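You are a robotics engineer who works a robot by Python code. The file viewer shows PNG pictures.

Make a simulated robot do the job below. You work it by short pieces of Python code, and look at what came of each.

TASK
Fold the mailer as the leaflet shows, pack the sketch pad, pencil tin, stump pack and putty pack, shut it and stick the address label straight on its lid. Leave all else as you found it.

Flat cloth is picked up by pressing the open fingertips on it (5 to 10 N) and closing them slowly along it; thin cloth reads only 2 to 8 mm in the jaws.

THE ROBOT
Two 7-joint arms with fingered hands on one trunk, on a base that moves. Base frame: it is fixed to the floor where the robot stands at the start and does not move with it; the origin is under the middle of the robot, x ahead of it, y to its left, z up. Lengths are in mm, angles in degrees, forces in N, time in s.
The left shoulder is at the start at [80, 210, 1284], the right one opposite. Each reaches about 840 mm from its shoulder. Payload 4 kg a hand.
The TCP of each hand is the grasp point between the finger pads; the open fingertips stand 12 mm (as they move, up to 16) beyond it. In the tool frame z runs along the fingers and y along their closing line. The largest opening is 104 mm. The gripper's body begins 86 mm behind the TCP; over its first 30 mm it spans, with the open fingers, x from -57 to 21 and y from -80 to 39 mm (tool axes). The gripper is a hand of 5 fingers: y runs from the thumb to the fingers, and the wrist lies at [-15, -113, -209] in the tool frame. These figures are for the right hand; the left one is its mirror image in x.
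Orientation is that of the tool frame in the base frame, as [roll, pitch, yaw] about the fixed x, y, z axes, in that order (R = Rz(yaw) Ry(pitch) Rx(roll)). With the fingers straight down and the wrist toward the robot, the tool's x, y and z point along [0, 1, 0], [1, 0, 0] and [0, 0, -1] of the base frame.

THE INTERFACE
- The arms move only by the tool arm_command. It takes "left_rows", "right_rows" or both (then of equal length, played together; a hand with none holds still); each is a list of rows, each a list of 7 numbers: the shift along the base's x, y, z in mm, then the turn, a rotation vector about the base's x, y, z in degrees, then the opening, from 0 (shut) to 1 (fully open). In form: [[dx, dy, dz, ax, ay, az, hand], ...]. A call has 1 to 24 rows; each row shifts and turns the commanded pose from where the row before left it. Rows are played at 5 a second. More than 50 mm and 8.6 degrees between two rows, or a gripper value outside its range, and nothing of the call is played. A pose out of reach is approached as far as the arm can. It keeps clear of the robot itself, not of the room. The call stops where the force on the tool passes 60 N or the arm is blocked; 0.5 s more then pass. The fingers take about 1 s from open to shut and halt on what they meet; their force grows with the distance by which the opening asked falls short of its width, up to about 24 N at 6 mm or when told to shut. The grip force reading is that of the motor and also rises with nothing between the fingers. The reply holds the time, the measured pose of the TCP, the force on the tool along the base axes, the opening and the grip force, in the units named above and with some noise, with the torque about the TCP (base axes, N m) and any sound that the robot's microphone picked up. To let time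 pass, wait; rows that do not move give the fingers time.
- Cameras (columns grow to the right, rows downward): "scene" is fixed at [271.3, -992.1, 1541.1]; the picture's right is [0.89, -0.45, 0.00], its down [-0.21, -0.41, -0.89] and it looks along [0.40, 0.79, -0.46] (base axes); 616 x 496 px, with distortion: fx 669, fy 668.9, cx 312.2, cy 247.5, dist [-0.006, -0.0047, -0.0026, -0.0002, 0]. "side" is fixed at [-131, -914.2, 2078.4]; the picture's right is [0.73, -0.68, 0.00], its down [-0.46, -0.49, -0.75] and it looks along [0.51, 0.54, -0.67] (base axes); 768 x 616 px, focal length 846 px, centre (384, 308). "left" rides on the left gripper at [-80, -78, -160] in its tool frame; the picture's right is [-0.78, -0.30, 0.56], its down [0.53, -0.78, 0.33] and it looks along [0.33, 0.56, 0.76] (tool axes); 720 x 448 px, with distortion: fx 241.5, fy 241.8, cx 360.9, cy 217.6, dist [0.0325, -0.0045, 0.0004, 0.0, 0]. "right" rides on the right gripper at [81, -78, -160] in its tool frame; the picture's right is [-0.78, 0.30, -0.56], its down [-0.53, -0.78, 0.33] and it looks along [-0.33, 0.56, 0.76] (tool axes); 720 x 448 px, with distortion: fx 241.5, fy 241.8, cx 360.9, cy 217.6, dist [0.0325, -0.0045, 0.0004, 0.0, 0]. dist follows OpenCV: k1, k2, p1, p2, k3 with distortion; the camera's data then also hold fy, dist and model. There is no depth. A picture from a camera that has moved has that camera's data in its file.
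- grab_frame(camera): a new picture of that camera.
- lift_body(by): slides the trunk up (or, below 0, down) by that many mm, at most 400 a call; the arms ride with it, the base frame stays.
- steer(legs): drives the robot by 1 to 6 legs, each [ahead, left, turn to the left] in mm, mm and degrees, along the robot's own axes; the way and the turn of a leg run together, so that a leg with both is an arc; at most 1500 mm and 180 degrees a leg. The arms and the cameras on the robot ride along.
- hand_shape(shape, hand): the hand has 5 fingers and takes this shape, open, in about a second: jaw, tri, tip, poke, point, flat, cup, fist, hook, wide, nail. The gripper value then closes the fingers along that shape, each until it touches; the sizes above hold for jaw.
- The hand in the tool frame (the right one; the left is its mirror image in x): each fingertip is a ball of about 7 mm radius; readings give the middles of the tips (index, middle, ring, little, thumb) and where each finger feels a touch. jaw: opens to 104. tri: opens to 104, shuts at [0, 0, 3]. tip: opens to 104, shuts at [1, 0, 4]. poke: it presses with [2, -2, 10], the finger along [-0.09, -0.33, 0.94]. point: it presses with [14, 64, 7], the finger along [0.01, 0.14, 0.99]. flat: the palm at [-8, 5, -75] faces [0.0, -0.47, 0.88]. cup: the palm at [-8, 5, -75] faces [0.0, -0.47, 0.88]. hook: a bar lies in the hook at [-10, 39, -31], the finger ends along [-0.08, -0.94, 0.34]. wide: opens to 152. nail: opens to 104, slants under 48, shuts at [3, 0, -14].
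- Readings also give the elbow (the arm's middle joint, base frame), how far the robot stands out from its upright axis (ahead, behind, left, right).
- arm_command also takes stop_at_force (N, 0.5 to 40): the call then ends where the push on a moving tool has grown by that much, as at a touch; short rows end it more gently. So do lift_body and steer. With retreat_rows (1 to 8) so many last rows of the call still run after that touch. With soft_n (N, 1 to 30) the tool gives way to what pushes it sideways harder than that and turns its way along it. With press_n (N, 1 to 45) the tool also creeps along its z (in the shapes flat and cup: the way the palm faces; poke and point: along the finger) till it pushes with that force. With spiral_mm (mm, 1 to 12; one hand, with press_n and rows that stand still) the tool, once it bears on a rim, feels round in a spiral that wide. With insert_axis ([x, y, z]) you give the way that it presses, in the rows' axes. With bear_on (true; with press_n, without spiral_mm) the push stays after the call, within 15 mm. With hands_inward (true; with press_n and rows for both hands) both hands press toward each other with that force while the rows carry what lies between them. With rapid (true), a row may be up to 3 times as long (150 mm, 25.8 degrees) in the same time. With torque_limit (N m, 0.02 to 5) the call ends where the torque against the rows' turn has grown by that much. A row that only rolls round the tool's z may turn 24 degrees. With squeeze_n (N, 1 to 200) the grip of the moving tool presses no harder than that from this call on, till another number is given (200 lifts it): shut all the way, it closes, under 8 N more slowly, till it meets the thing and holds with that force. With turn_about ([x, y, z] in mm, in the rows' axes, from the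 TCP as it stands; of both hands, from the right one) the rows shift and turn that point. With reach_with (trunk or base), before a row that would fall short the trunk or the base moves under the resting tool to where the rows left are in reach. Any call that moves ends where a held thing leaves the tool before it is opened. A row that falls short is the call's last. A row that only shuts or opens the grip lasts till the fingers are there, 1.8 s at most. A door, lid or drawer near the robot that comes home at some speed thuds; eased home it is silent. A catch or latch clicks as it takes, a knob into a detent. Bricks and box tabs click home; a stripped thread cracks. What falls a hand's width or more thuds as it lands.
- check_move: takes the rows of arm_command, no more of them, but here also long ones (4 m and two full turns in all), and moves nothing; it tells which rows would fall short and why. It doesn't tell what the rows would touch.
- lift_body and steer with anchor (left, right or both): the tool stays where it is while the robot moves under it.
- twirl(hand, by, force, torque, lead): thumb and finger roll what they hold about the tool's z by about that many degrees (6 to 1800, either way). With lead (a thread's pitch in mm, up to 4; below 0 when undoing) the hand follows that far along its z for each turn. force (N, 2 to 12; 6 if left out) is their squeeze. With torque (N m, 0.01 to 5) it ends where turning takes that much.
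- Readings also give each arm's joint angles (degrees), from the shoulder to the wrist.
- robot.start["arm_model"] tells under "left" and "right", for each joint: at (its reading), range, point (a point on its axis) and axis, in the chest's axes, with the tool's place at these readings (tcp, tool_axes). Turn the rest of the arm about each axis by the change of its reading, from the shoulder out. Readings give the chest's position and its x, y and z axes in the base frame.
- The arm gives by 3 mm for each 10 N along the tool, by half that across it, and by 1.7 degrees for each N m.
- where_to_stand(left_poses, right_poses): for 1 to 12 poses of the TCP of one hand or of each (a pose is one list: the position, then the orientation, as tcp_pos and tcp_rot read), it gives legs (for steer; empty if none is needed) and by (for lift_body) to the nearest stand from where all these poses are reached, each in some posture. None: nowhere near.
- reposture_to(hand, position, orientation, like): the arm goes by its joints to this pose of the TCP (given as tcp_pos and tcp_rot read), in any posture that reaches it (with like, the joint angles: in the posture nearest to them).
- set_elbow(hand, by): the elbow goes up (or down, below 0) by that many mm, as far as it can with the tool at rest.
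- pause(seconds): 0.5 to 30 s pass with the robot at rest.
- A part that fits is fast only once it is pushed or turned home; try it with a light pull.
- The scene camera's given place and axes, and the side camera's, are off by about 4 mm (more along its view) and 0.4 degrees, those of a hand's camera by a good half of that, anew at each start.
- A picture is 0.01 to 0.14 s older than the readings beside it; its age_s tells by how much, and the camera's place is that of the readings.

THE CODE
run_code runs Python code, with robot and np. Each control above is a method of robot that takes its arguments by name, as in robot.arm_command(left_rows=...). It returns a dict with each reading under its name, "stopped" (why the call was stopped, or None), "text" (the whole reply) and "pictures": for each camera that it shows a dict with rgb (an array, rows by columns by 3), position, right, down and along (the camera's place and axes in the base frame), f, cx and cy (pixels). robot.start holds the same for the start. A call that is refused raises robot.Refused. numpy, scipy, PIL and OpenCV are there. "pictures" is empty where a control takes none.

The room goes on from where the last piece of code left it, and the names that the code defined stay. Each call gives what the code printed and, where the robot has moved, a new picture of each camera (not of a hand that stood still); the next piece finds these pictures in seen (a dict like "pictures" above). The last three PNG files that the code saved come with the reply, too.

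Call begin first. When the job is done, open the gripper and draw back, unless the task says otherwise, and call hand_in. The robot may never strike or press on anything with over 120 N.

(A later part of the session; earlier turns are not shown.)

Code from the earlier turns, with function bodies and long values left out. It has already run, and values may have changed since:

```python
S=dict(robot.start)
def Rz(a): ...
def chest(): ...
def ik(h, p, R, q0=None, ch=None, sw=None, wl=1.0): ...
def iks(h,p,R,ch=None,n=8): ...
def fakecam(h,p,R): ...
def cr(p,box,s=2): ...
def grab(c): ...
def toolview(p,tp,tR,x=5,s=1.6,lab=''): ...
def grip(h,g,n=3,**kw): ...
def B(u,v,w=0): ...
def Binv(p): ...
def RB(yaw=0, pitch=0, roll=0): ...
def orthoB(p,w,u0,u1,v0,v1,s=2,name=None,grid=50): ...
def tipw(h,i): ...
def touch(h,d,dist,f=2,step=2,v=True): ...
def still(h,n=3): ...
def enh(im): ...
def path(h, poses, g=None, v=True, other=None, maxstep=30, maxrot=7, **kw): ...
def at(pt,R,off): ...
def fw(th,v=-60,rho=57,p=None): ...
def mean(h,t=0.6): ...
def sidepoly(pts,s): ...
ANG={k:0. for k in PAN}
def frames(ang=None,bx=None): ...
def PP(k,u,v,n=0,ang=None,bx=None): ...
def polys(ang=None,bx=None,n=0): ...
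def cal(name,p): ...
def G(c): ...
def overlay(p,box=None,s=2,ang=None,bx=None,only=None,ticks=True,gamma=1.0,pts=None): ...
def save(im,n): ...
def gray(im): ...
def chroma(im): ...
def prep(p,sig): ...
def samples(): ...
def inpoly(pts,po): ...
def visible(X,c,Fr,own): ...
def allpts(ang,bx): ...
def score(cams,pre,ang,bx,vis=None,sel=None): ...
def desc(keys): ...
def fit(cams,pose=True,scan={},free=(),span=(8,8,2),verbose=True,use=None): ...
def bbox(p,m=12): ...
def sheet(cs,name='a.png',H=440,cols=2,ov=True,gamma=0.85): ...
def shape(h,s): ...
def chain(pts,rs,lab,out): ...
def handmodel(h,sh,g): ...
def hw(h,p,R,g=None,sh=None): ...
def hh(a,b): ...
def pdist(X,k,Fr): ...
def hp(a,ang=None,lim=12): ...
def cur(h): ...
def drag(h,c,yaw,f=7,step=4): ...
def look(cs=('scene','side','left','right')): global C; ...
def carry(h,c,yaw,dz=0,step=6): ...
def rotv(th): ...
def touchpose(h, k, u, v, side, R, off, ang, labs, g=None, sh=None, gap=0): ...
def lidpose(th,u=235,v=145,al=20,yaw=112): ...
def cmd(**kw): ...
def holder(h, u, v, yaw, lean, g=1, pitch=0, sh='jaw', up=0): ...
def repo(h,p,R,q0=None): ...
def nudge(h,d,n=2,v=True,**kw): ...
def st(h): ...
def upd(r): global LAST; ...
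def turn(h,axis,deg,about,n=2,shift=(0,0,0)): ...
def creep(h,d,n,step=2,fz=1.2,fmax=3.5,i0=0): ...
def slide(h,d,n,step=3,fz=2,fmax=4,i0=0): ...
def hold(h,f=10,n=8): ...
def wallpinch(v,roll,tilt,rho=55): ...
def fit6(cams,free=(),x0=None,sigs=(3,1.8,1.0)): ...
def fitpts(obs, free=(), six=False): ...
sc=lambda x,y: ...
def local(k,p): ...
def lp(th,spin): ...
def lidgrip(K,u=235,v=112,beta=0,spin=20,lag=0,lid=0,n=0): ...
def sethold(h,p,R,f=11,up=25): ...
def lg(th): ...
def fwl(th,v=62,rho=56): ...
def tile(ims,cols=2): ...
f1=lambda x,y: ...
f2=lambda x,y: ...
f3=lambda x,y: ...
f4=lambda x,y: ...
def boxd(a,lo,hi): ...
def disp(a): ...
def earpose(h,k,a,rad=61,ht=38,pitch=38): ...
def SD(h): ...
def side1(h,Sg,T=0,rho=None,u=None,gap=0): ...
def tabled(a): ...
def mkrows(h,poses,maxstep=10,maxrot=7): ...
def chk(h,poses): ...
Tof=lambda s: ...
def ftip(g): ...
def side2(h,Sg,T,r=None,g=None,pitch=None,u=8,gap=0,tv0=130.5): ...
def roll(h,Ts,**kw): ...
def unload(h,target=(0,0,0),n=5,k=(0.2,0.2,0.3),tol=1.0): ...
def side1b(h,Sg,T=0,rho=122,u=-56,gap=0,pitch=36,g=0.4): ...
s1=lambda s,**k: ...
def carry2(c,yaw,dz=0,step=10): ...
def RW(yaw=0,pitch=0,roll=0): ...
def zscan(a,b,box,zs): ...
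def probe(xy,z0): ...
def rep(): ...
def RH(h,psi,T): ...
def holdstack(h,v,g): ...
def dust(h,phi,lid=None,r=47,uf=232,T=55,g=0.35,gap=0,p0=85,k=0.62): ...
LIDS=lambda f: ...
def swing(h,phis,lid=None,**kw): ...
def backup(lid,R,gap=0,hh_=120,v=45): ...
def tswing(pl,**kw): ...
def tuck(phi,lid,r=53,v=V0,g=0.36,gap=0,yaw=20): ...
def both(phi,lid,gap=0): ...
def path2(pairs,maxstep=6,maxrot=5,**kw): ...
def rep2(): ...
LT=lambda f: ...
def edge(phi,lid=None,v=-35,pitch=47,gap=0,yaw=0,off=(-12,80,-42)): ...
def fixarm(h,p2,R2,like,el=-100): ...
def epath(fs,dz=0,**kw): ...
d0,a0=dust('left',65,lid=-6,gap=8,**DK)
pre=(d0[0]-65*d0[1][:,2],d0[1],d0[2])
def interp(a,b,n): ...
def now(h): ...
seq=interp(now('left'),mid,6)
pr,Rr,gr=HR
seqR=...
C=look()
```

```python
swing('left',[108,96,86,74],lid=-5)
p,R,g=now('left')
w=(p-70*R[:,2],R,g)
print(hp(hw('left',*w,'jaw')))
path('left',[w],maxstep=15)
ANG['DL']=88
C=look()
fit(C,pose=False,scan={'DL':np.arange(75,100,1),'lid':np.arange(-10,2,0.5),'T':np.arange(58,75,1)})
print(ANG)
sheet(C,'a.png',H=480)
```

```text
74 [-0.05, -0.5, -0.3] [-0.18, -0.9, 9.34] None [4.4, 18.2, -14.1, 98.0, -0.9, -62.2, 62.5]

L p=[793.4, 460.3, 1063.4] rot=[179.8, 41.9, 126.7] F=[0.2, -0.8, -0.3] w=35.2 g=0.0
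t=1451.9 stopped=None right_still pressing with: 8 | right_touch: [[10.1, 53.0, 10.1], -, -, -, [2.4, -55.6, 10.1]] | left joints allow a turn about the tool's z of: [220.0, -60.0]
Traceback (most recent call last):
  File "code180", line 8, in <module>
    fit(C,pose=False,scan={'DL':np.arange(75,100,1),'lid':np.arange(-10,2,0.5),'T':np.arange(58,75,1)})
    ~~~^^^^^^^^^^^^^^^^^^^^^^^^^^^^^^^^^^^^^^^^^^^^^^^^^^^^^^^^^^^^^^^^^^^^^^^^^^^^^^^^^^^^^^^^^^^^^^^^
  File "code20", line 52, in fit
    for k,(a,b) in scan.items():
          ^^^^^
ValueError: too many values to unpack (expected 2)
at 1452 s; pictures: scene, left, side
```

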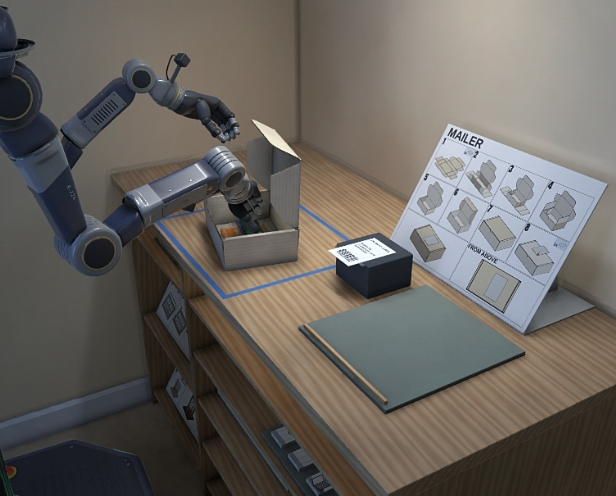

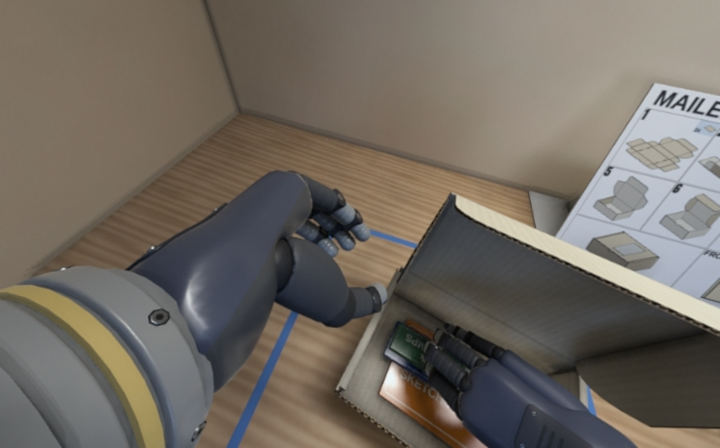

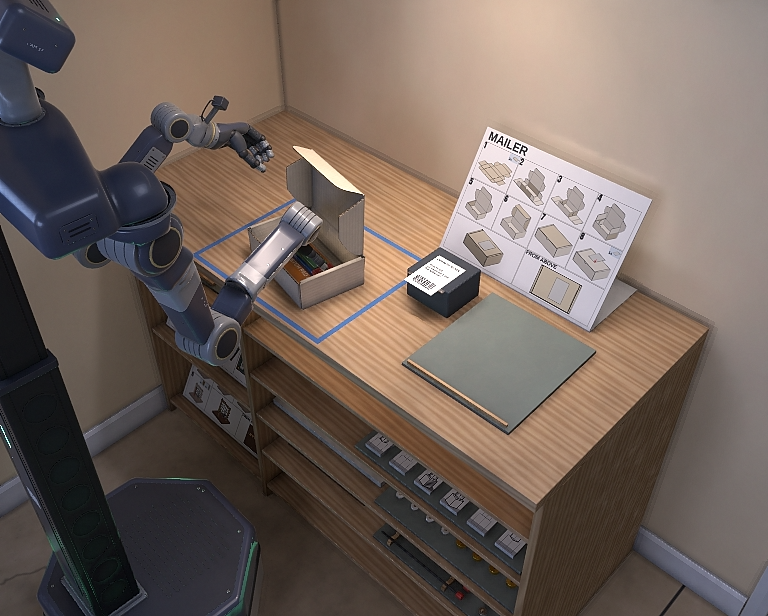

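```python
fit(C,pose=False,scan={'lid':(-10,2),'DL':(75,100),'T':(58,75),'DR':(78,98)})
print(ANG)
sheet(C,'a.png',H=560)
```

```text
box [775.5 313.5 850. ] -9.0 {'F': 90, 'K': 90, 'lid': -7, 'T': 72, 'eFL': 90, 'eKL': 90, 'DL': 77, 'SL': 90, 'PL': 90, 'IL': 90, 'eFR': 90, 'eKR': 90, 'DR': 86, 'SR': 90, 'PR': 90, 'IR': 90} score 428
{'base': 0.0, 'F': np.float64(90.0), 'K': 90, 'lid': np.float64(-7.0), 'T': np.float64(71.5), 'eFL': 90, 'eKL': 90, 'DL': np.float64(77.0), 'SL': 90, 'PL': 90, 'IL': 90, 'eFR': 90, 'eKR': 90, 'DR': np.float64(85.5), 'SR': 90, 'PR': 90, 'IR': 90}
at 1452 s; pictures: a.png
```

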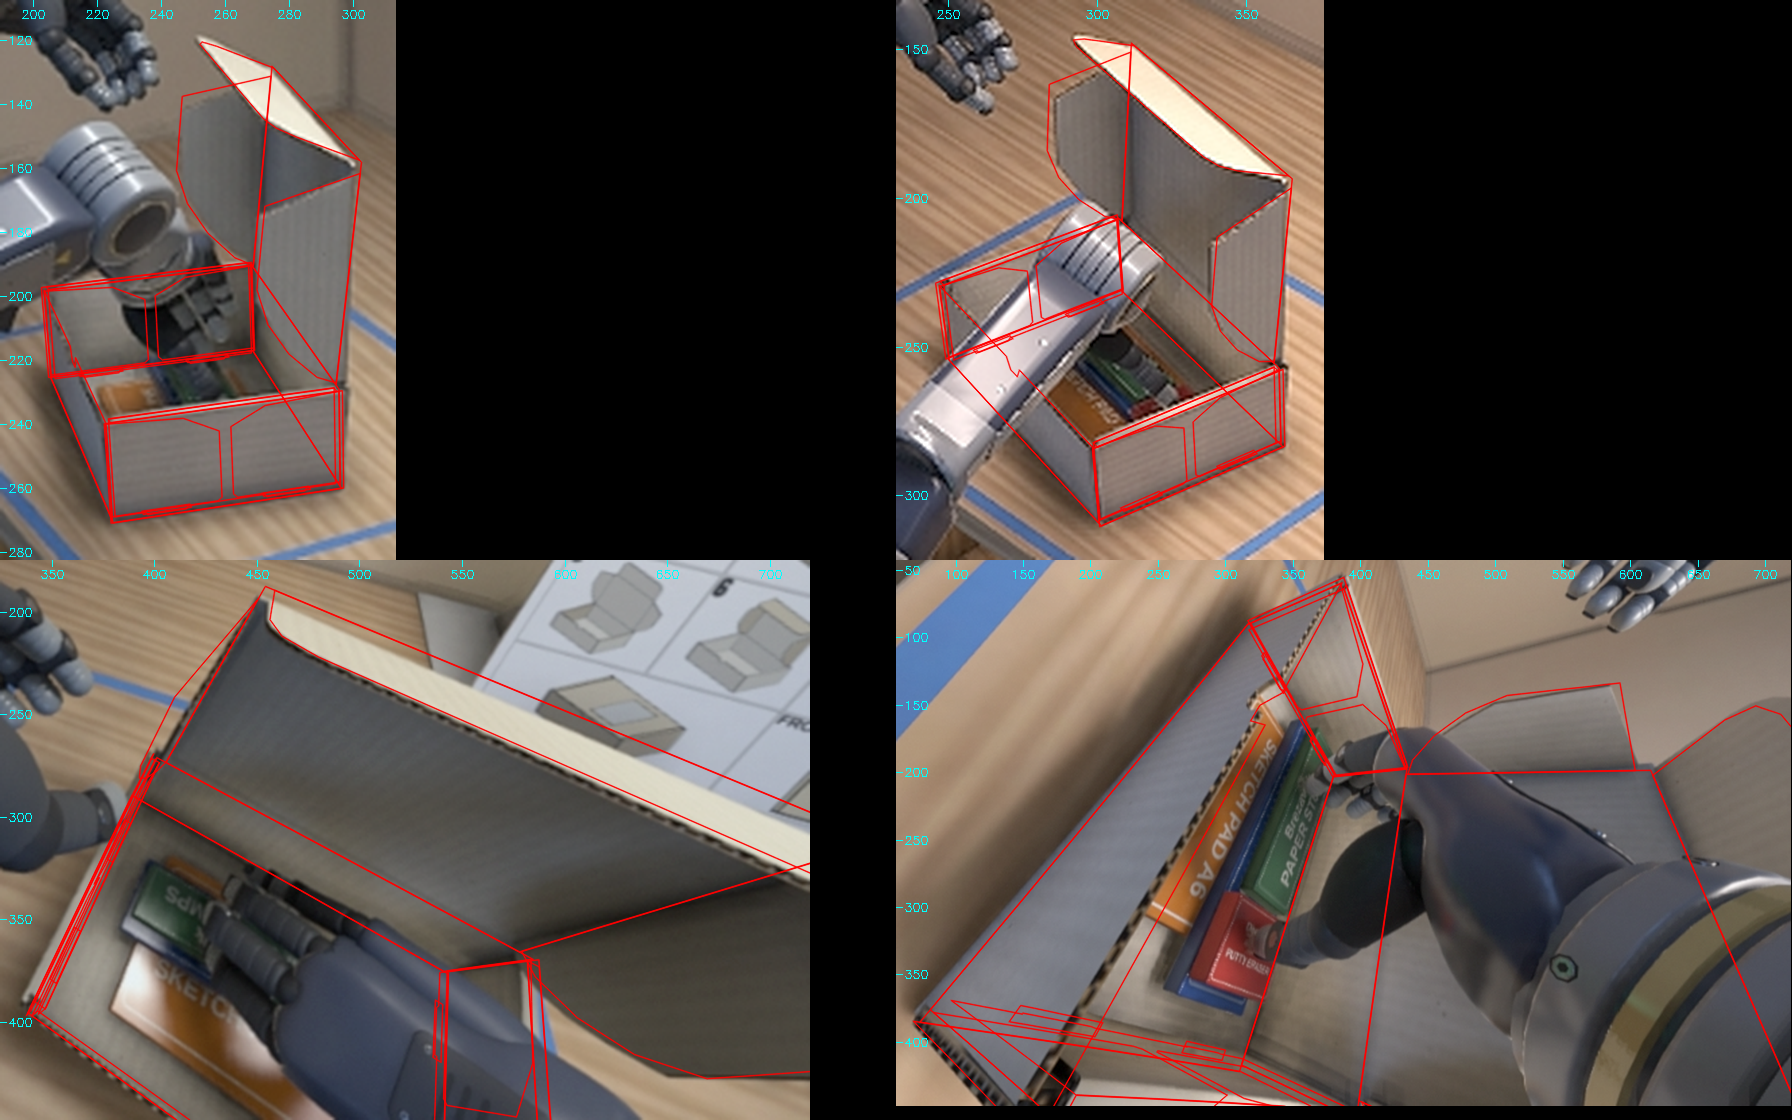

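```python
ANG.update(DL=88,lid=-5,T=66,DR=87)
sheet(C,'a.png',H=560)
```

```text
at 1452 s; pictures: a.png
```

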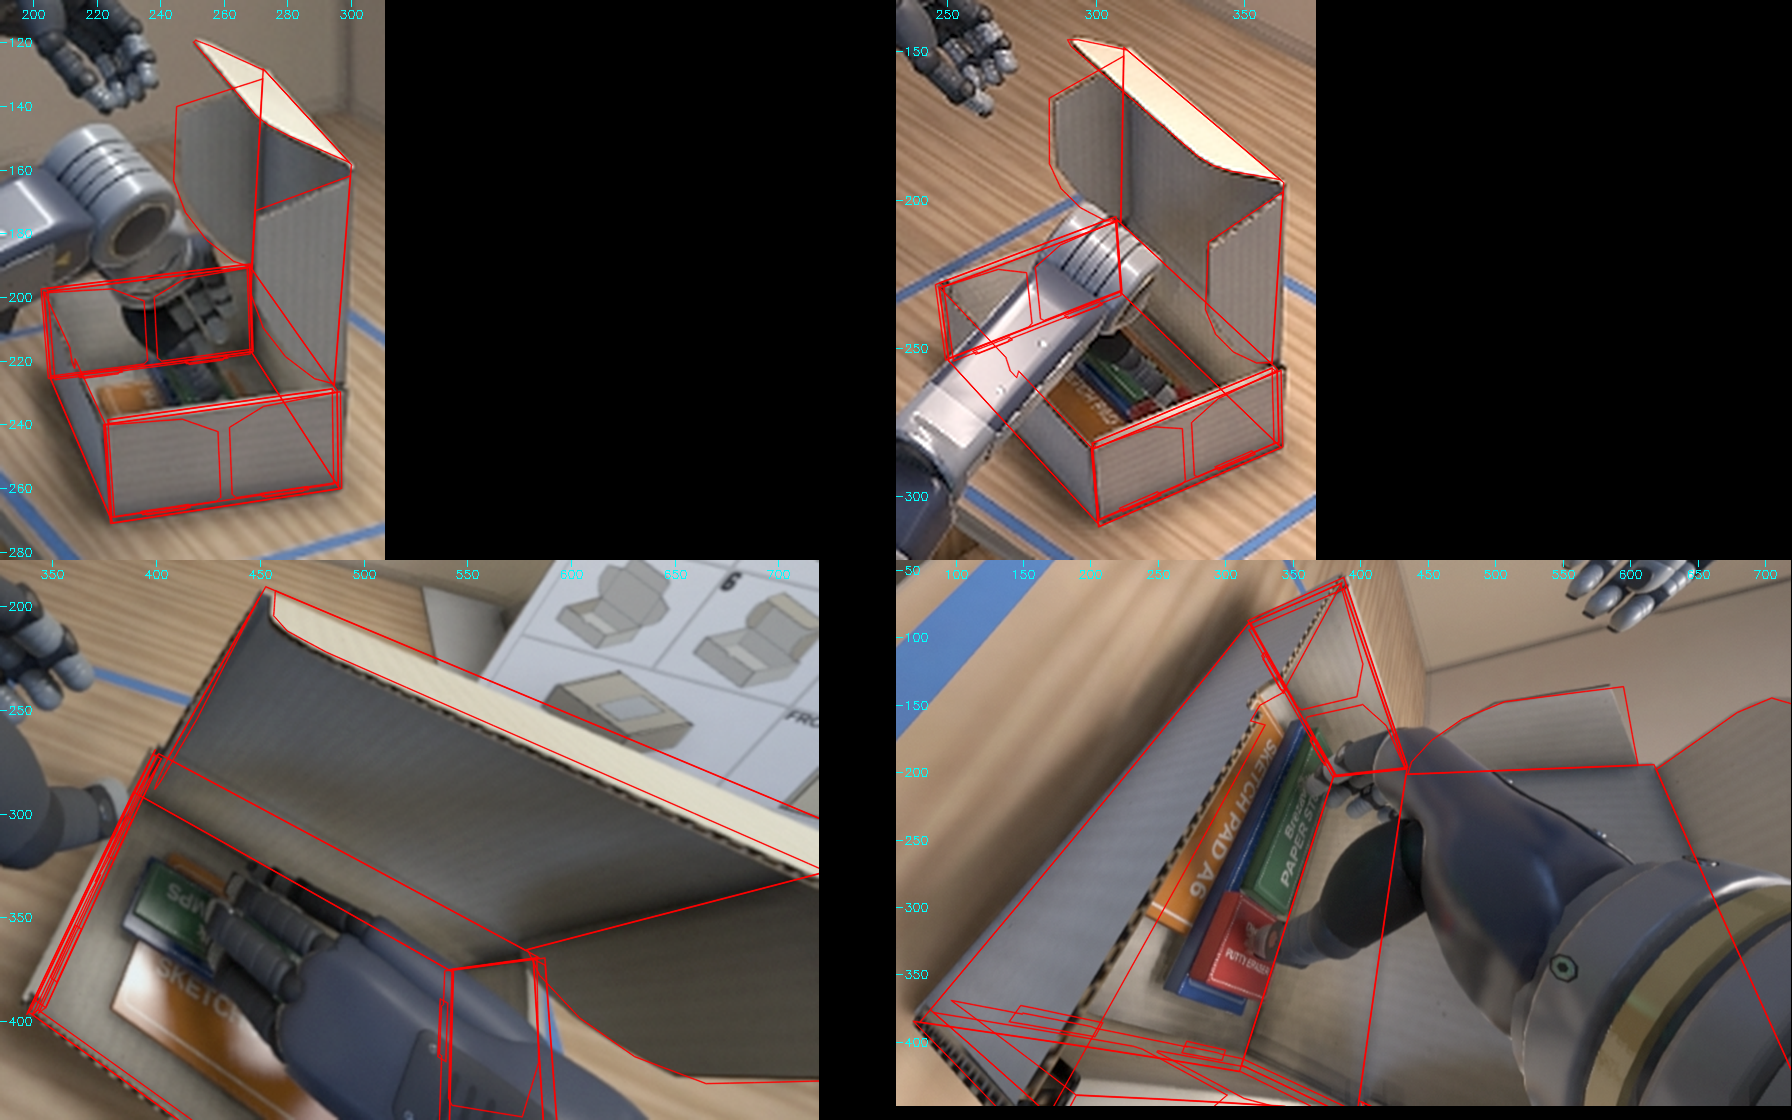

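```python
print(ftip(0.35),ftip(1.0),ftip(0))
for g in (1.0,0.6):
    a=hw('right',np.zeros(3),np.eye(3),g,'jaw')
    for lab in ('index','middle','thumb','palm','cam','wrist'):
        m=a[2]==lab
        print(g,lab,[(tuple(np.round(x).astype(int).tolist()),round(float(r))) for x,r in list(zip(a[0][m],a[1][m]))[::max(1,m.sum()//7)]])
a=hw('right',np.zeros(3),np.eye(3),1.0,'flat')
for lab in ('index','middle','ring','little','thumb'):
    m=a[2]==lab
    print('flat',lab,[(tuple(np.round(x).astype(int).tolist()),round(float(r))) for x,r in list(zip(a[0][m],a[1][m]))[::max(1,m.sum()//6)]])
print(S['stands out'],S['robot x, y, heading'],S['trunk travel left (down, up)'],S['chest position'])
print(RB(0,27).round(2), RB(30,27).round(2))
for h in ('left','right'): print([j['range'] for j in robot.start['arm_model'][h]['joints']] if 'joints' in robot.start['arm_model'][h] else robot.start['arm_model'][h].keys())
print(Binv(PP('lid',310.5,0,0,dict(ANG,lid=66))),Binv(PP('T',375,0,0,dict(ANG,lid=66,T=100))),Binv(PP('lid',300,0,10,dict(ANG,lid=66))))
```

```text
[-11.   26.2   4. ] [-11.  59.   4.] [-11.   5.   4.]
1.0 index [((9, 30, -78), 10), ((8, 34, -66), 10), ((8, 37, -54), 10), ((8, 40, -41), 9), ((7, 44, -29), 9), ((7, 46, -23), 9), ((6, 51, -11), 8), ((6, 53, -5), 8), ((6, 59, 4), 7)]
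1.0 middle [((-10, 33, -82), 10), ((-10, 40, -71), 10), ((-10, 46, -60), 10), ((-11, 53, -49), 9), ((-11, 60, -38), 9), ((-11, 60, -32), 9), ((-11, 61, -21), 8), ((-11, 62, -10), 8), ((-11, 60, -3), 8)]
1.0 thumb [((3, -27, -92), 14), ((3, -35, -78), 13), ((2, -42, -64), 12), ((2, -50, -50), 11), ((2, -52, -43), 11), ((1, -55, -28), 10), ((1, -58, -14), 9), ((1, -59, -8), 8), ((0, -60, 3), 7)]
1.0 palm [((0, -42, -113), 19), ((0, -10, -101), 18), ((0, 22, -84), 15), ((-18, -10, -101), 18), ((-18, 11, -90), 16), ((-38, -26, -107), 18), ((-38, 1, -95), 17)]
1.0 cam [((10, -85, -170), 10), ((17, -84, -169), 10), ((24, -84, -169), 10), ((31, -84, -168), 10), ((38, -83, -167), 10), ((46, -82, -166), 10), ((53, -82, -166), 10), ((60, -82, -165), 10), ((67, -81, -164), 10), ((74, -80, -164), 10), ((81, -80, -163), 10), ((81, -82, -166), 24)]
1.0 wrist [((-15, -66, -146), 36), ((-15, -82, -167), 40), ((-15, -97, -188), 44), ((-15, -113, -209), 48)]
0.6 index [((9, 30, -78), 10), ((8, 33, -66), 10), ((8, 36, -54), 10), ((8, 40, -41), 9), ((7, 43, -29), 9), ((7, 43, -23), 9), ((6, 43, -11), 8), ((6, 43, -5), 8), ((6, 39, 4), 7)]
0.6 middle [((-10, 33, -82), 10), ((-10, 39, -69), 10), ((-11, 45, -57), 9), ((-11, 50, -44), 9), ((-11, 53, -38), 9), ((-11, 51, -27), 9), ((-11, 48, -16), 8), ((-11, 47, -10), 8), ((-11, 42, -1), 7)]
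0.6 thumb [((3, -27, -92), 14), ((3, -34, -75), 13), ((2, -40, -58), 12), ((2, -43, -50), 11), ((2, -44, -36), 10), ((1, -44, -21), 9), ((1, -45, -14), 9), ((0, -41, -3), 8)]
0.6 palm [((0, -42, -113), 19), ((0, -10, -101), 18), ((0, 22, -84), 15), ((-18, -10, -101), 18), ((-18, 11, -90), 16), ((-38, -26, -107), 18), ((-38, 1, -95), 17)]
0.6 cam [((10, -85, -170), 10), ((17, -84, -169), 10), ((24, -84, -169), 10), ((31, -84, -168), 10), ((38, -83, -167), 10), ((46, -82, -166), 10), ((53, -82, -166), 10), ((60, -82, -165), 10), ((67, -81, -164), 10), ((74, -80, -164), 10), ((81, -80, -163), 10), ((81, -82, -166), 24)]
0.6 wrist [((-15, -66, -146), 36), ((-15, -82, -167), 40), ((-15, -97, -188), 44), ((-15, -113, -209), 48)]
flat index [((9, 30, -78), 10), ((9, 42, -68), 9), ((10, 53, -59), 9), ((10, 65, -49), 8), ((10, 77, -40), 8), ((11, 88, -30), 7)]
flat middle [((-10, 33, -82), 10), ((-10, 45, -72), 10), ((-10, 56, -62), 9), ((-10, 68, -52), 9), ((-11, 79, -42), 8), ((-11, 91, -32), 8), ((-11, 102, -22), 7)]
flat ring [((-28, 30, -82), 10), ((-29, 41, -72), 10), ((-30, 52, -63), 9), ((-31, 64, -53), 8), ((-32, 75, -43), 8), ((-33, 86, -34), 8), ((-34, 97, -24), 7)]
flat little [((-45, 22, -84), 10), ((-46, 29, -78), 10), ((-48, 37, -71), 9), ((-49, 44, -65), 9), ((-50, 51, -58), 8), ((-52, 59, -52), 8), ((-53, 66, -46), 8), ((-54, 73, -39), 7)]
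flat thumb [((3, -27, -92), 14), ((12, -8, -80), 12), ((22, 10, -68), 11), ((26, 21, -63), 10), ((33, 38, -55), 9), ((36, 48, -51), 8)]
[605.0, 270.0, 284.0, 288.0] [225.4, 307.4, -0.1] [-677.0, 163.0] [226.0, 307.7, 1302.3]
[[ 0.16  0.88  0.45]
 [ 0.99 -0.14 -0.07]
 [ 0.    0.45 -0.89]] [[-0.36  0.83  0.42]
 [ 0.93  0.32  0.16]
 [ 0.    0.45 -0.89]]
dict_keys(['at', 'range', 'point', 'axis', 'slides', 'tcp', 'tool_axes'])
dict_keys(['at', 'range', 'point', 'axis', 'slides', 'tcp', 'tool_axes'])
[-63.9  -0.  138.9] [-79.5   0.   76.3] [-58.4   0.  125.5]
at 1452 s; pictures: none, as the robot has not moved
```

```python
from scipy.optimize import least_squares, brentq
def tips(h,g):
    a=hw(h,np.zeros(3),np.eye(3),g,'jaw')
    return {l:a[0][a[2]==l][-1] for l in ('index','middle','ring','thumb')}
def cage(h,e,T,a=45,b=38,yaw=0,v=0,gt=0,gf=0):
    ang=dict(ANG,lid=90-e,T=T)
    th=Binv(PP('T',310.5+a,v,-8.5-gt,ang)); 
    pl0=PP('lid',310.5,0,0,ang); nl=PP('lid',310.5,0,-1,ang)-pl0; dl=PP('lid',309.5,0,0,ang)-pl0
    TH=PP('T',310.5+a,v,-8.5-gt,ang)
    def pose(x):
        R=RB(yaw,x[0]); t=tips(h,float(np.clip(x[1],0,1))); p=TH-R@t['thumb']
        return p,R,t
    def f(x):
        p,R,t=pose(x); F=[p+R@t[l] for l in ('index','middle','ring')]
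        return [min((q-pl0)@nl for q in F)-8.5-gf,(F[1]-pl0)@dl-b]
    r=least_squares(f,[20,0.55],bounds=([-60,0],[80,1]),diff_step=1e-3)
    p,R,t=pose(r.x)
    return (p,R,float(r.x[1])),ang,float(r.x[0])
for h,yaw in (('right',0),('right',25)):
  for e,T,a in ((36,66,45),(33,80,45),(30,92,45),(27,103,45),(23,103,45),(20,101,45)):
    ps,ang,pit=cage(h,e,T,a,34,yaw)
    print(h,yaw,e,T,Binv(ps[0]),round(pit,1),round(ps[2],2),'tip',Binv(PP('T',375,0,0,ang)),hp(hw(h,*ps,'jaw'),ang,lim=6))
for h in ('left','right'):
    s=1 if h=='left' else -1
    for yw,pit,g in ((90,0,0.8),(90,15,0.6),(75,15,0.6)):
        R=RB(-s*yw,pit); 
        a=hw(h,B(130,0,40),R,g,'jaw'); Xb=np.array([Binv(x) for x in a[0]])
        m=(Xb[:,2]-a[1]<76)
        dz=(Xb[:,2]-a[1]).min()-5
        m=(Xb[:,2]-dz<76)
        du=(Xb[m,0]-a[1][m]).min()-81
        p=B(130-du,0,40-dz); a=hw(h,p,R,g,'jaw')
        print(h,yw,pit,Binv(p),'wrist',(p+R@np.array([15*s,-113,-209])).round(0),hp(a,dict(ANG,lid=50),lim=15))
```

```text
right 0 36 66 [-52.9  -0.  156.7] 2.3 0.57 tip [-103.4   -0.   135. ] T/thumb:1 lid/index:1 lid/middle:1 lid/ring:4
right 0 33 80 [-54.8  -0.  144.7] 13.5 0.54 tip [-96.2  -0.  113.3] T/thumb:1 lid/index:1 lid/middle:1 lid/ring:3
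right 0 30 92 [-55.3   0.  134. ] 23.6 0.49 tip [-86.7   0.   96.5] T/thumb:1 lid/index:1 lid/middle:1 lid/ring:3
right 0 27 103 [-54.8   0.  124.5] 33.3 0.45 tip [-76.   -0.   83.7] T/thumb:1 lid/index:1 lid/middle:1 lid/ring:2
right 0 23 103 [-57.9   0.  115. ] 37.3 0.45 tip [-76.2   0.   72.8] T/thumb:1 lid/index:1 lid/middle:1 lid/ring:2
right 0 20 101 [-60.5   0.  108.1] 39.0 0.46 tip [-78.1   0.   65. ] T/thumb:1 lid/index:1 lid/middle:1 lid/ring:3
right 25 36 66 [-54.   17.1 158.4] 4.5 0.63 tip [-103.4   -0.   135. ] T/thumb:1 lid/index:1 lid/middle:5
right 25 33 80 [-56.   15.4 146.3] 15.1 0.59 tip [-96.2  -0.  113.3] lid/index:0 T/thumb:1 lid/middle:4
right 25 30 92 [-56.6  13.3 135.6] 24.8 0.54 tip [-86.7   0.   96.5] T/thumb:1 lid/index:1 lid/middle:4
right 25 27 103 [-56.2  10.9 125.9] 34.4 0.48 tip [-76.   -0.   83.7] T/thumb:1 lid/index:1 lid/middle:4
right 25 23 103 [-59.5  10.1 116.3] 38.3 0.48 tip [-76.2   0.   72.8] T/thumb:1 lid/index:1 lid/middle:3
right 25 20 101 [-62.2   9.9 109.2] 40.0 0.48 tip [-78.1   0.   65. ] T/thumb:1 lid/index:1 lid/middle:3
left 90 0 [98.9 -0.  16. ] wrist [ 906.  407. 1075.] K/index:1 lid/index:1 K/thumb:5 lid/thumb:5 table/index:5 base/index:9 base/thumb:15
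left 90 15 [97.7 -0.  25.1] wrist [ 912.  457. 1048.] K/index:1 lid/index:1 K/thumb:3 lid/thumb:3 DL/cam:5 lid/cam:5 table/thumb:5 base/thumb:13
left 75 15 [108.7   0.   25.1] wrist [ 881.  460. 1048.] lid/cam:-9 DL/cam:-4 K/thumb:1 lid/thumb:1 table/thumb:5 base/thumb:14
right 90 0 [98.8  0.  16. ] wrist [ 870.  184. 1075.] K/index:0 lid/index:0 K/thumb:5 lid/thumb:5 table/index:5 base/index:9 base/thumb:15
right 90 15 [97.7 -0.  25.1] wrist [ 861.  135. 1048.] K/index:1 lid/index:1 K/thumb:3 lid/thumb:3 DR/cam:5 lid/cam:5 table/thumb:5 base/thumb:13
right 75 15 [108.7   0.   25.1] wrist [ 830.  141. 1048.] lid/cam:-9 DR/cam:-4 K/thumb:1 lid/thumb:1 table/thumb:5 base/thumb:14
at 1452 s; pictures: none, as the robot has not moved
```

```python
ch0=chest(); print(ch0)
print(robot.start['arm_model']['left']['range'],robot.start['arm_model']['right']['range'])
def CH(x,y,hd,z): return (np.array([x,y,z],float),Rz(hd)@ch0[1]) 
def back(h,pit=15,g=0.6,gap=0):
    s=1 if h=='left' else -1
    return (B(97.7+gap,0,25.1),RB(-s*90,pit),g)
for hb,hc,yw,cands in (('right','left',-20,[(225,307,0,1200),(260,307,0,1200),(260,250,0,1200),(260,250,15,1250),(240,230,25,1250)]),('left','right',20,[(290,307,0,1200),(260,420,-25,1230),(250,480,-35,1250)])):
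    for c in cands:
        ch=CH(*c)
        b=back(hb); r=iks(hb,b[0],b[1],ch)
        out=[hb,c,'B',[(x[0].round(0).tolist(),x[2],x[3].tolist()) for x in r[:1]]]
        print(*out)
        for e,T in ((36,66),(21,102)):
            ps,ang,pit=cage(hc,e,T,45,44,yw); r=iks(hc,ps[0],ps[1],ch)
            wr=ps[0]+ps[1]@np.array([15 if hc=='left' else -15,-113,-209])
            print('    ',hc,e,round(pit),'wrist rel',(Rz(-c[2])@(wr-ch[0])).round(0),[(x[0].round(0).tolist(),x[2],x[3].tolist()) for x in r[:1]])
```

```text
(array([ 226. ,  307.7, 1302.3]), array([[ 1.0e+00, -3.0e-04,  1.4e-03],
       [ 3.0e-04,  1.0e+00,  2.0e-04],
       [-1.4e-03, -2.0e-04,  1.0e+00]]))
[[-107.0, 107.0], [-66.0, 124.0], [-147.0, 147.0], [2.0, 147.0], [-164.0, 164.0], [-115.0, 115.0], [-172.0, 172.0]] [[-107.0, 107.0], [-66.0, 124.0], [-147.0, 147.0], [2.0, 147.0], [-164.0, 164.0], [-115.0, 115.0], [-172.0, 172.0]]
right (225, 307, 0, 1200) B [([9.0, 74.0, -87.0, 25.0, 134.0, -62.0, -85.0], 23.0, [583.0, 32.0, 1115.0])]
     left 36 0 wrist rel [408.  67.  14.] [([22.0, 70.0, -68.0, 100.0, 48.0, -85.0, 37.0], 30.4, [554.0, 637.0, 1089.0])]
     left 21 33 wrist rel [ 319.  120. -125.] [([50.0, 28.0, -86.0, 116.0, 5.0, -49.0, 25.0], 30.9, [377.0, 637.0, 935.0])]
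right (260, 307, 0, 1200) B [([18.0, 74.0, -93.0, 43.0, 134.0, -54.0, -79.0], 30.0, [605.0, -13.0, 1118.0])]
     left 36 0 wrist rel [373.  67.  14.] [([24.0, 72.0, -72.0, 107.0, 50.0, -86.0, 44.0], 29.4, [588.0, 649.0, 1100.0])]
     left 21 33 wrist rel [ 284.  120. -125.] [([-77.0, -1.0, 53.0, 122.0, 6.0, -52.0, -4.0], 24.8, [318.0, 530.0, 900.0])]
right (260, 250, 0, 1200) B [([11.0, 74.0, -93.0, 40.0, 134.0, -50.0, -76.0], 30.3, [617.0, -32.0, 1118.0])]
     left 36 0 wrist rel [373. 124.  14.] [([34.0, 65.0, -68.0, 112.0, 50.0, -88.0, 34.0], 27.0, [551.0, 626.0, 1069.0])]
     left 21 33 wrist rel [ 284.  177. -125.] [([-79.0, -10.0, 65.0, 125.0, 21.0, -52.0, -10.0], 21.8, [308.0, 517.0, 906.0])]
right (260, 250, 15, 1250) B [([30.0, 47.0, -52.0, 55.0, 83.0, -63.0, -69.0], 51.8, [590.0, -3.0, 1038.0])]
     left 36 0 wrist rel [392.  23. -36.] [([18.0, 84.0, -92.0, 98.0, 60.0, -60.0, 42.0], 40.2, [519.0, 653.0, 1218.0])]
     left 21 33 wrist rel [ 320.   97. -175.] [([51.0, 27.0, -95.0, 109.0, 14.0, -36.0, 14.0], 38.3, [319.0, 607.0, 984.0])]
right (240, 230, 25, 1250) B [([36.0, 41.0, -37.0, 58.0, 71.0, -70.0, -69.0], 45.4, [579.0, 24.0, 1015.0])]
     left 36 0 wrist rel [417. -35. -36.] [([6.0, 84.0, -91.0, 84.0, 67.0, -56.0, 30.0], 40.1, [466.0, 625.0, 1219.0])]
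     left 21 33 wrist rel [ 359.   49. -175.] [([29.0, 45.0, -91.0, 98.0, 18.0, -28.0, 29.0], 49.5, [329.0, 636.0, 1037.0])]
left (290, 307, 0, 1200) B [([10.0, 73.0, -89.0, 32.0, 134.0, -71.0, -92.0], 29.9, [646.0, 588.0, 1114.0])]
     right 36 0 wrist rel [331.  -7.  14.] [([15.0, 93.0, -89.0, 108.0, 57.0, -85.0, 84.0], 30.1, [652.0, 1.0, 1217.0])]
     right 21 33 wrist rel [ 231.  -30. -125.] [([26.0, 38.0, -98.0, 120.0, -27.0, -86.0, 68.0], 27.0, [525.0, -2.0, 965.0])]
left (260, 420, -25, 1230) B [([28.0, 52.0, -44.0, 46.0, 84.0, -76.0, -79.0], 39.4, [646.0, 604.0, 1035.0])]
     right 36 0 wrist rel [378.  44. -16.] [([5.0, 87.0, -90.0, 91.0, 57.0, -67.0, 56.0], 37.1, [490.0, 29.0, 1215.0])]
     right 21 33 wrist rel [ 297.  -19. -155.] [([21.0, 56.0, -102.0, 107.0, -11.0, -56.0, 76.0], 40.4, [401.0, 2.0, 1067.0])]
left (250, 480, -35, 1250) B [([31.0, 48.0, -34.0, 46.0, 76.0, -75.0, -80.0], 40.3, [646.0, 605.0, 1038.0])]
     right 36 0 wrist rel [407.  65. -36.] [([1.0, 84.0, -90.0, 82.0, 60.0, -60.0, 42.0], 40.3, [423.0, 73.0, 1218.0])]
     right 21 33 wrist rel [ 338.  -11. -175.] [([19.0, 57.0, -100.0, 97.0, -7.0, -39.0, 72.0], 46.5, [327.0, 47.0, 1091.0])]
at 1452 s; pictures: none, as the robot has not moved
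```

```python
path('right',[(pr+[0,0,12],Rr,0.8)],maxstep=4)
out=[(pr+[-12,0,60],Rr,0.8),(B(-45,-60,150),Rr,0.8),(B(-70,-80,230),Rr,0.8)]
path('right',out,maxstep=20)
path('left',[(B(-30,230,260),now('left')[1],0.35)])
def flatp(e,gap=0,pit=20,v=-8,s=40,yaw=0):
    ang=dict(ANG,lid=90-e,T=72)
    R=RB(yaw,pit); n=np.array([0,-0.64,0.768]); d=np.array([0,0.768,0.64])
    c=np.array([-12,0,0])+d*s+n*(-75.5)
    X=PP('lid',311.5,v,-1.5,ang)
    return (X-R@c-gap*(R@n),R,1.0),ang
ch=CH(180,420,-25,1300)
for e,gap,T in ((95,50,66),(95,30,66),(87,15,71),(78,0,76),(65,0,68),(50,0,66),(40,0,66),(30,0,66)):
    ps,ang=flatp(e,gap); ang['T']=T
    r=iks('right',ps[0],ps[1],ch)
    print(e,Binv(ps[0]),hp(hw('right',*ps,'flat'),ang,lim=8),r[0][0].round(0),r[0][2])
C=look(); sheet(C,'a.png',H=480)
```

```text
R p=[782.9, 296.1, 902.8] rot=[-179.1, 26.8, 171.5] F=[-0.7, -0.3, -0.1] w=82.3 g=0.0
t=1453.2 stopped=None right joints allow a turn about the tool's z of: [180.0, -140.0]
R p=[692.9, 244.4, 1079.4] rot=[-179.8, 27.1, 170.6] F=[-0.3, 0.5, 0.9] w=82.4 g=0.0
t=1456.0 stopped=None right joints allow a turn about the tool's z of: [270.0, -190.0]
L p=[781.4, 547.6, 1110.8] rot=[179.8, 42.0, 126.8] F=[-0.2, 0.2, -0.5] w=35.2 g=0.1
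t=1457.3 stopped=None left joints allow a turn about the tool's z of: [210.0, -40.0]
95 [ 48.5   4.  221.8]  [-10.  80. -88.  59.  28. -58.  71.] 44.4
95 [ 41.7   4.  203. ] T/thumb:-4 [-10.  77. -88.  60.  24. -58.  73.] 47.2
87 [ 14.6   4.  189.5] T/thumb:-4 [ -7.  74. -88.  67.  20. -61.  76.] 50.3
78 [-15.1   4.  172.4] T/little:-4 lid/little:-4 T/index:-3 T/thumb:-3 lid/index:-3 T/ring:-2 lid/ring:-2 T/middle:0 lid/middle:0 [ -5.  70. -88.  74.  15. -65.  78.] 49.9
65 [-49.1   4.  161.4] T/little:-4 T/index:-3 lid/index:-3 lid/little:-3 T/ring:-1 lid/ring:-1 T/middle:0 lid/middle:0 T/thumb:1 [ -2.  66. -89.  81.  10. -70.  80.] 45.2
50 [-84.1   4.  139.5] T/little:-3 lid/little:-3 T/index:-2 lid/index:-2 T/ring:-1 lid/ring:-1 T/middle:0 lid/middle:0 T/thumb:7 [ -0.  59. -90.  86.   3. -73.  81.] 41.6
40 [-103.8    4.   120.2] T/little:-3 lid/little:-3 T/index:-2 lid/index:-2 T/ring:-1 lid/ring:-1 T/middle:0 lid/middle:0 [  1.  54. -90.  88.  -2. -74.  81.] 40.7
30 [-119.8    4.    97.8] T/index:-2 T/little:-2 lid/index:-2 lid/little:-2 T/ring:-1 lid/ring:-1 T/middle:0 lid/middle:0 [  2.  49. -91.  89.  -8. -74.  82.] 41.2
at 1457 s; pictures: scene, right, left, side, a.png
```

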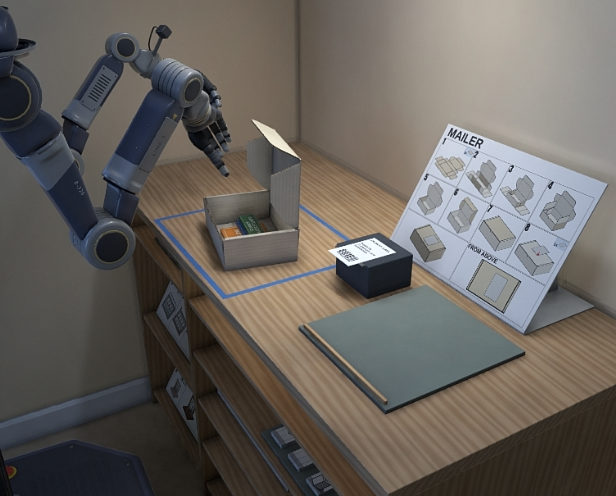

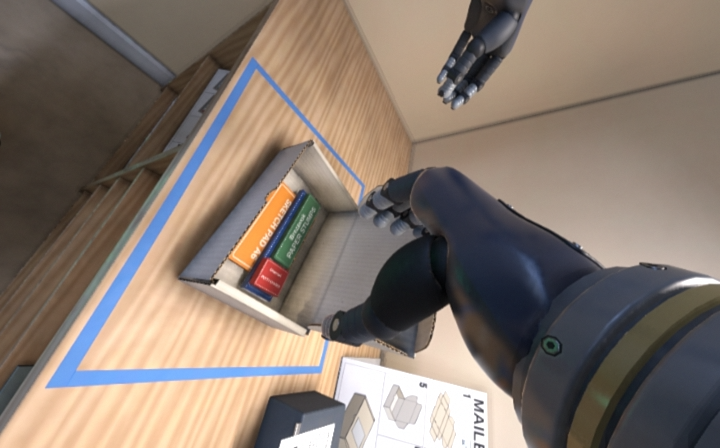

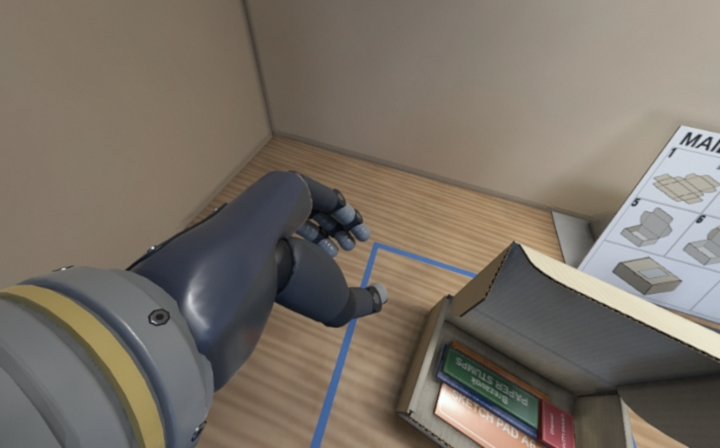

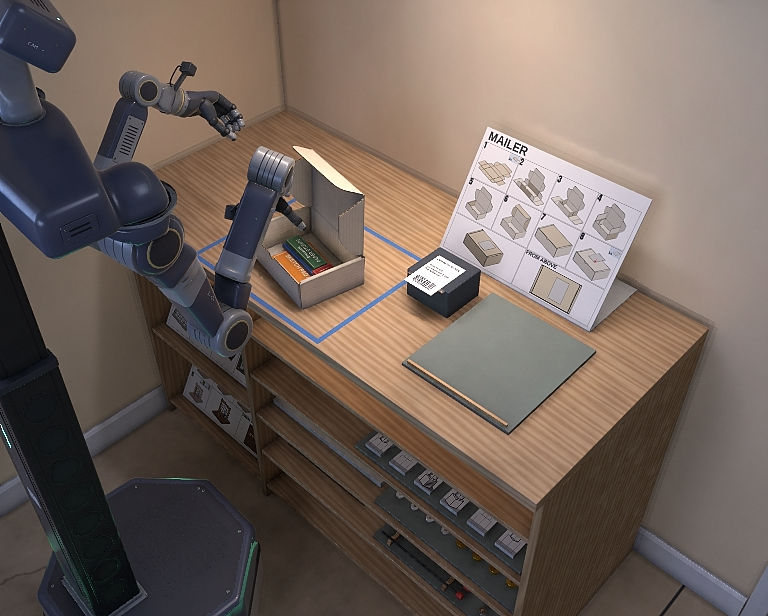

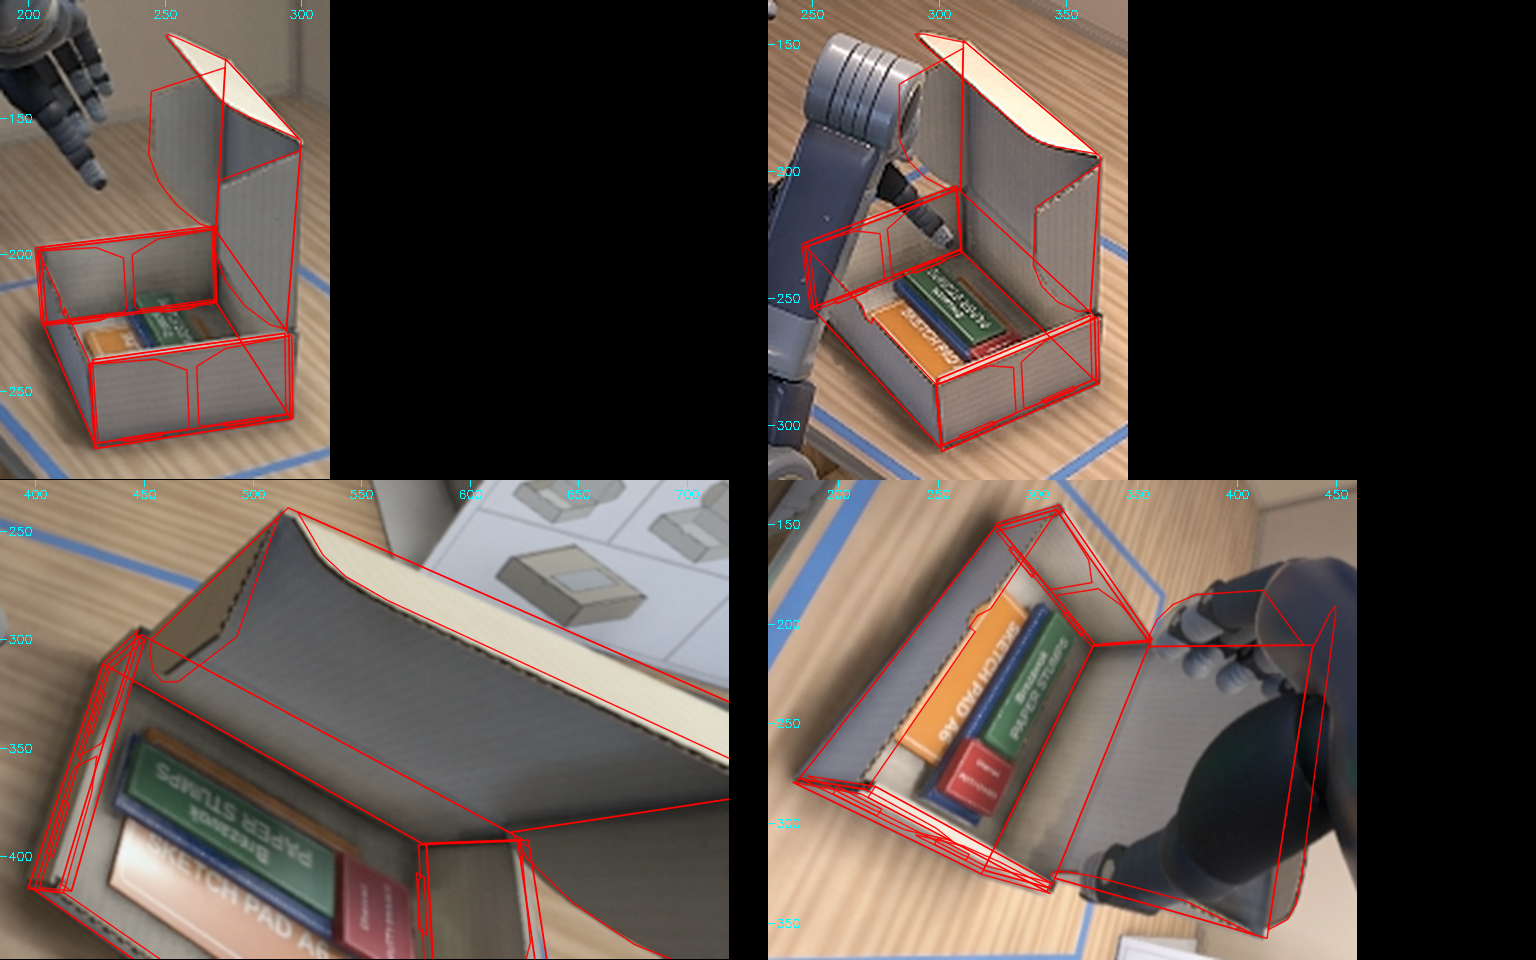

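```python
s1=interp(now('right'),(B(-100,-30,270),RB(0,20),0.8),5)
for s in s1: print(hp(hw('right',*s,'jaw'),lim=40),hh(hw('right',*s,'jaw'),cur('left')))
path('right',s1)
shape('right','flat')
r=robot.steer(legs=[[-20,112,-25]],anchor='both'); upd(r)
print(r['text'][:1500])
```

```text
(213.3, 'middle', 'thumb')
 (213.0, 'index', 'thumb')
 (211.9, 'index', 'thumb')
 (172.9, 'cam', 'wrist')
 (133.4, 'cam', 'wrist')
R p=[672.8, 300.3, 1122.2] rot=[159.6, 0.4, 80.7] F=[0.0, -0.5, 0.7] w=82.4 g=0.1
t=1461.5 stopped=None right joints allow a turn about the tool's z of: [170.0, -270.0]
clock: 1466.3
left_tcp_pos: [781.5, 548.3, 1111.4]
left_tcp_rot: [-180.0, 41.9, 126.7]
left_force: [-0.1, 0.1, -0.2]
left_torque: [-0.03, 0.01, 0.01]
left_gripper_width: 35.2
left_gripper_force: 0.0
left_shape: jaw
left_fingertips: [[-5.4, 24.4, 3.8], [11.3, 25.6, 3.9], [26.2, 26.9, 0.5], [43.0, 28.0, -12.3], [-0.1, -26.3, 2.8]]
left_joint angles: [27.6, 12.3, 4.2, 131.0, 8.9, -90.3, 48.4]
left_elbow: [434.3, 578.0, 1004.2]
right_tcp_pos: [673.4, 299.8, 1120.8]
right_tcp_rot: [159.8, 0.2, 81.0]
right_force: [0.6, 0.6, 0.3]
right_torque: [-0.02, -0.02, 0.0]
right_gripper_width: 0.0
right_gripper_force: 0.1
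right_shape: flat
right_fingertips: [[11.7, 95.0, -23.2], [-11.0, 106.1, -20.0], [-33.0, 96.6, -24.1], [-54.2, 73.0, -33.3], [39.4, 56.9, -47.3]]
right_joint angles: [-40.4, 29.7, -9.1, 112.1, -24.2, -90.4, 22.6]
right_elbow: [341.9, 226.5, 1031.1]
trunk travel left (down, up): [-677.0, 163.0]
robot x, y, heading: [231.9, 422.9, -25.2]
stands out: [555.0, 270.0, 424.0, 299.0]
chest position: [233.9, 421.2, 1301.9]
chest axes: [[0.9067, -0.4219, -0.002], [0.4219, 0.9067, -0.0014], [0.0024, 0.0004, 1.0]]
at 1466 s; pictures: scene, right, side
```

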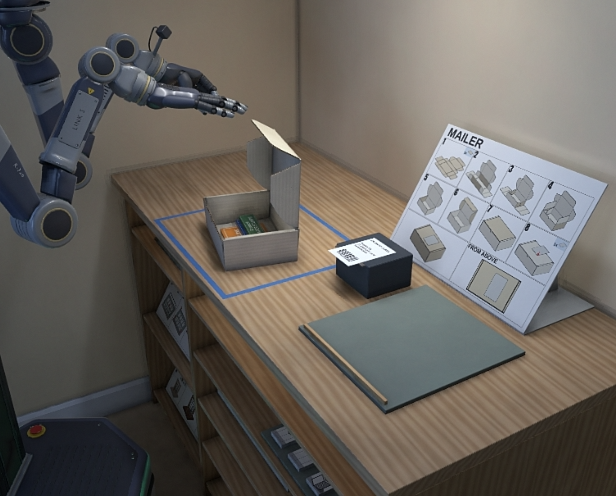

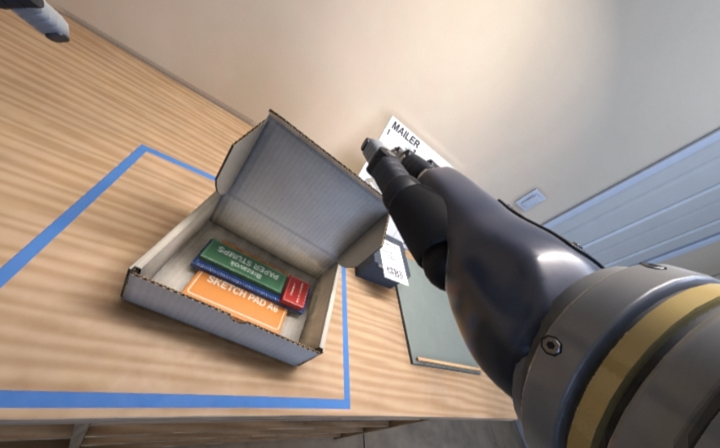

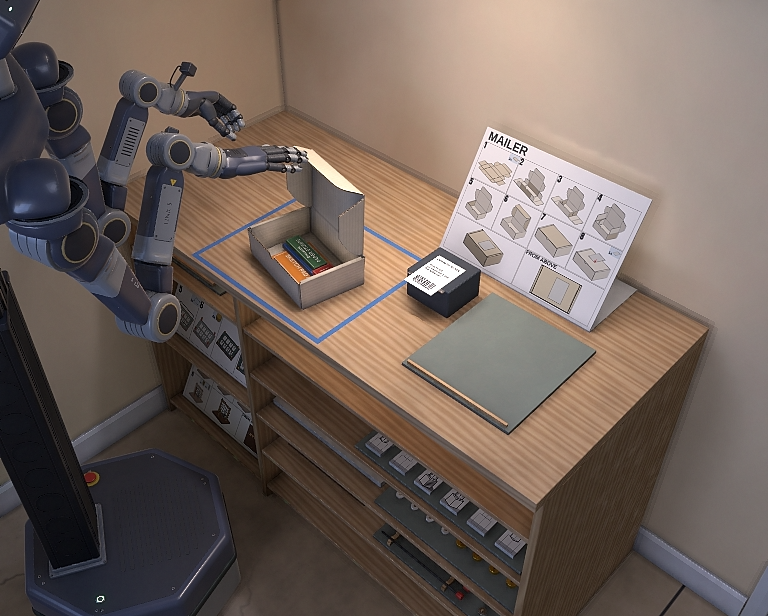

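```python
ES=[(95,36),(91,28),(87,20),(82,12),(78,7),(72,4),(65,2),(58,1),(50,1),(43,1),(36,1),(30,1)]
FP=[flatp(e,gap,s=34)[0] for e,gap in ES]
top=flatp(95,70,s=34)[0]
way=[(B(-60,-10,290),RB(0,20),1.0),(top[0]+[0,0,25],top[1],1.0),top]
for s in interp(now('right'),way[0],3)+interp(way[0],way[1],5)+[top,FP[0]]:
    print(Binv(s[0]),hp(hw('right',*s,'flat'),lim=25),hh(hw('right',*s,'flat'),cur('left')))
chk('right',way+FP)
```

```text
[-85.8 -23.  277.2]  (127.0, 'cam', 'wrist')
[-72.9 -16.5 283.6]  (121.0, 'cam', 'wrist')
[-60. -10. 290.]  (108.4, 'cam', 'cam')
[-35.8  -7.2 284.7]  (97.5, 'cam', 'cam')
[-11.6  -4.4 279.4]  (90.2, 'cam', 'cam')
[ 12.6  -1.6 274.2]  (87.3, 'cam', 'cam')
[ 36.7   1.2 268.9]  (88.8, 'cam', 'cam')
[ 60.9   4.  263.6]  (94.8, 'cam', 'cam')
[ 60.9   4.  238.6]  (104.9, 'cam', 'cam')
[ 49.4   4.  206.6] T/thumb:-1 T/palm:15 T/little:19 T/index:20 T/ring:23 T/middle:25 (109.8, 'cam', 'thumb')
every row is in reach
right fingertips at the last pose, as now bent (base frame): [[746.0, 334.0, 1002.0], [753.0, 310.0, 1002.0], [739.0, 290.0, 1003.0], [711.0, 273.0, 1003.0], [706.0, 369.0, 1010.0]]
at 1466 s; pictures: scene, side
```

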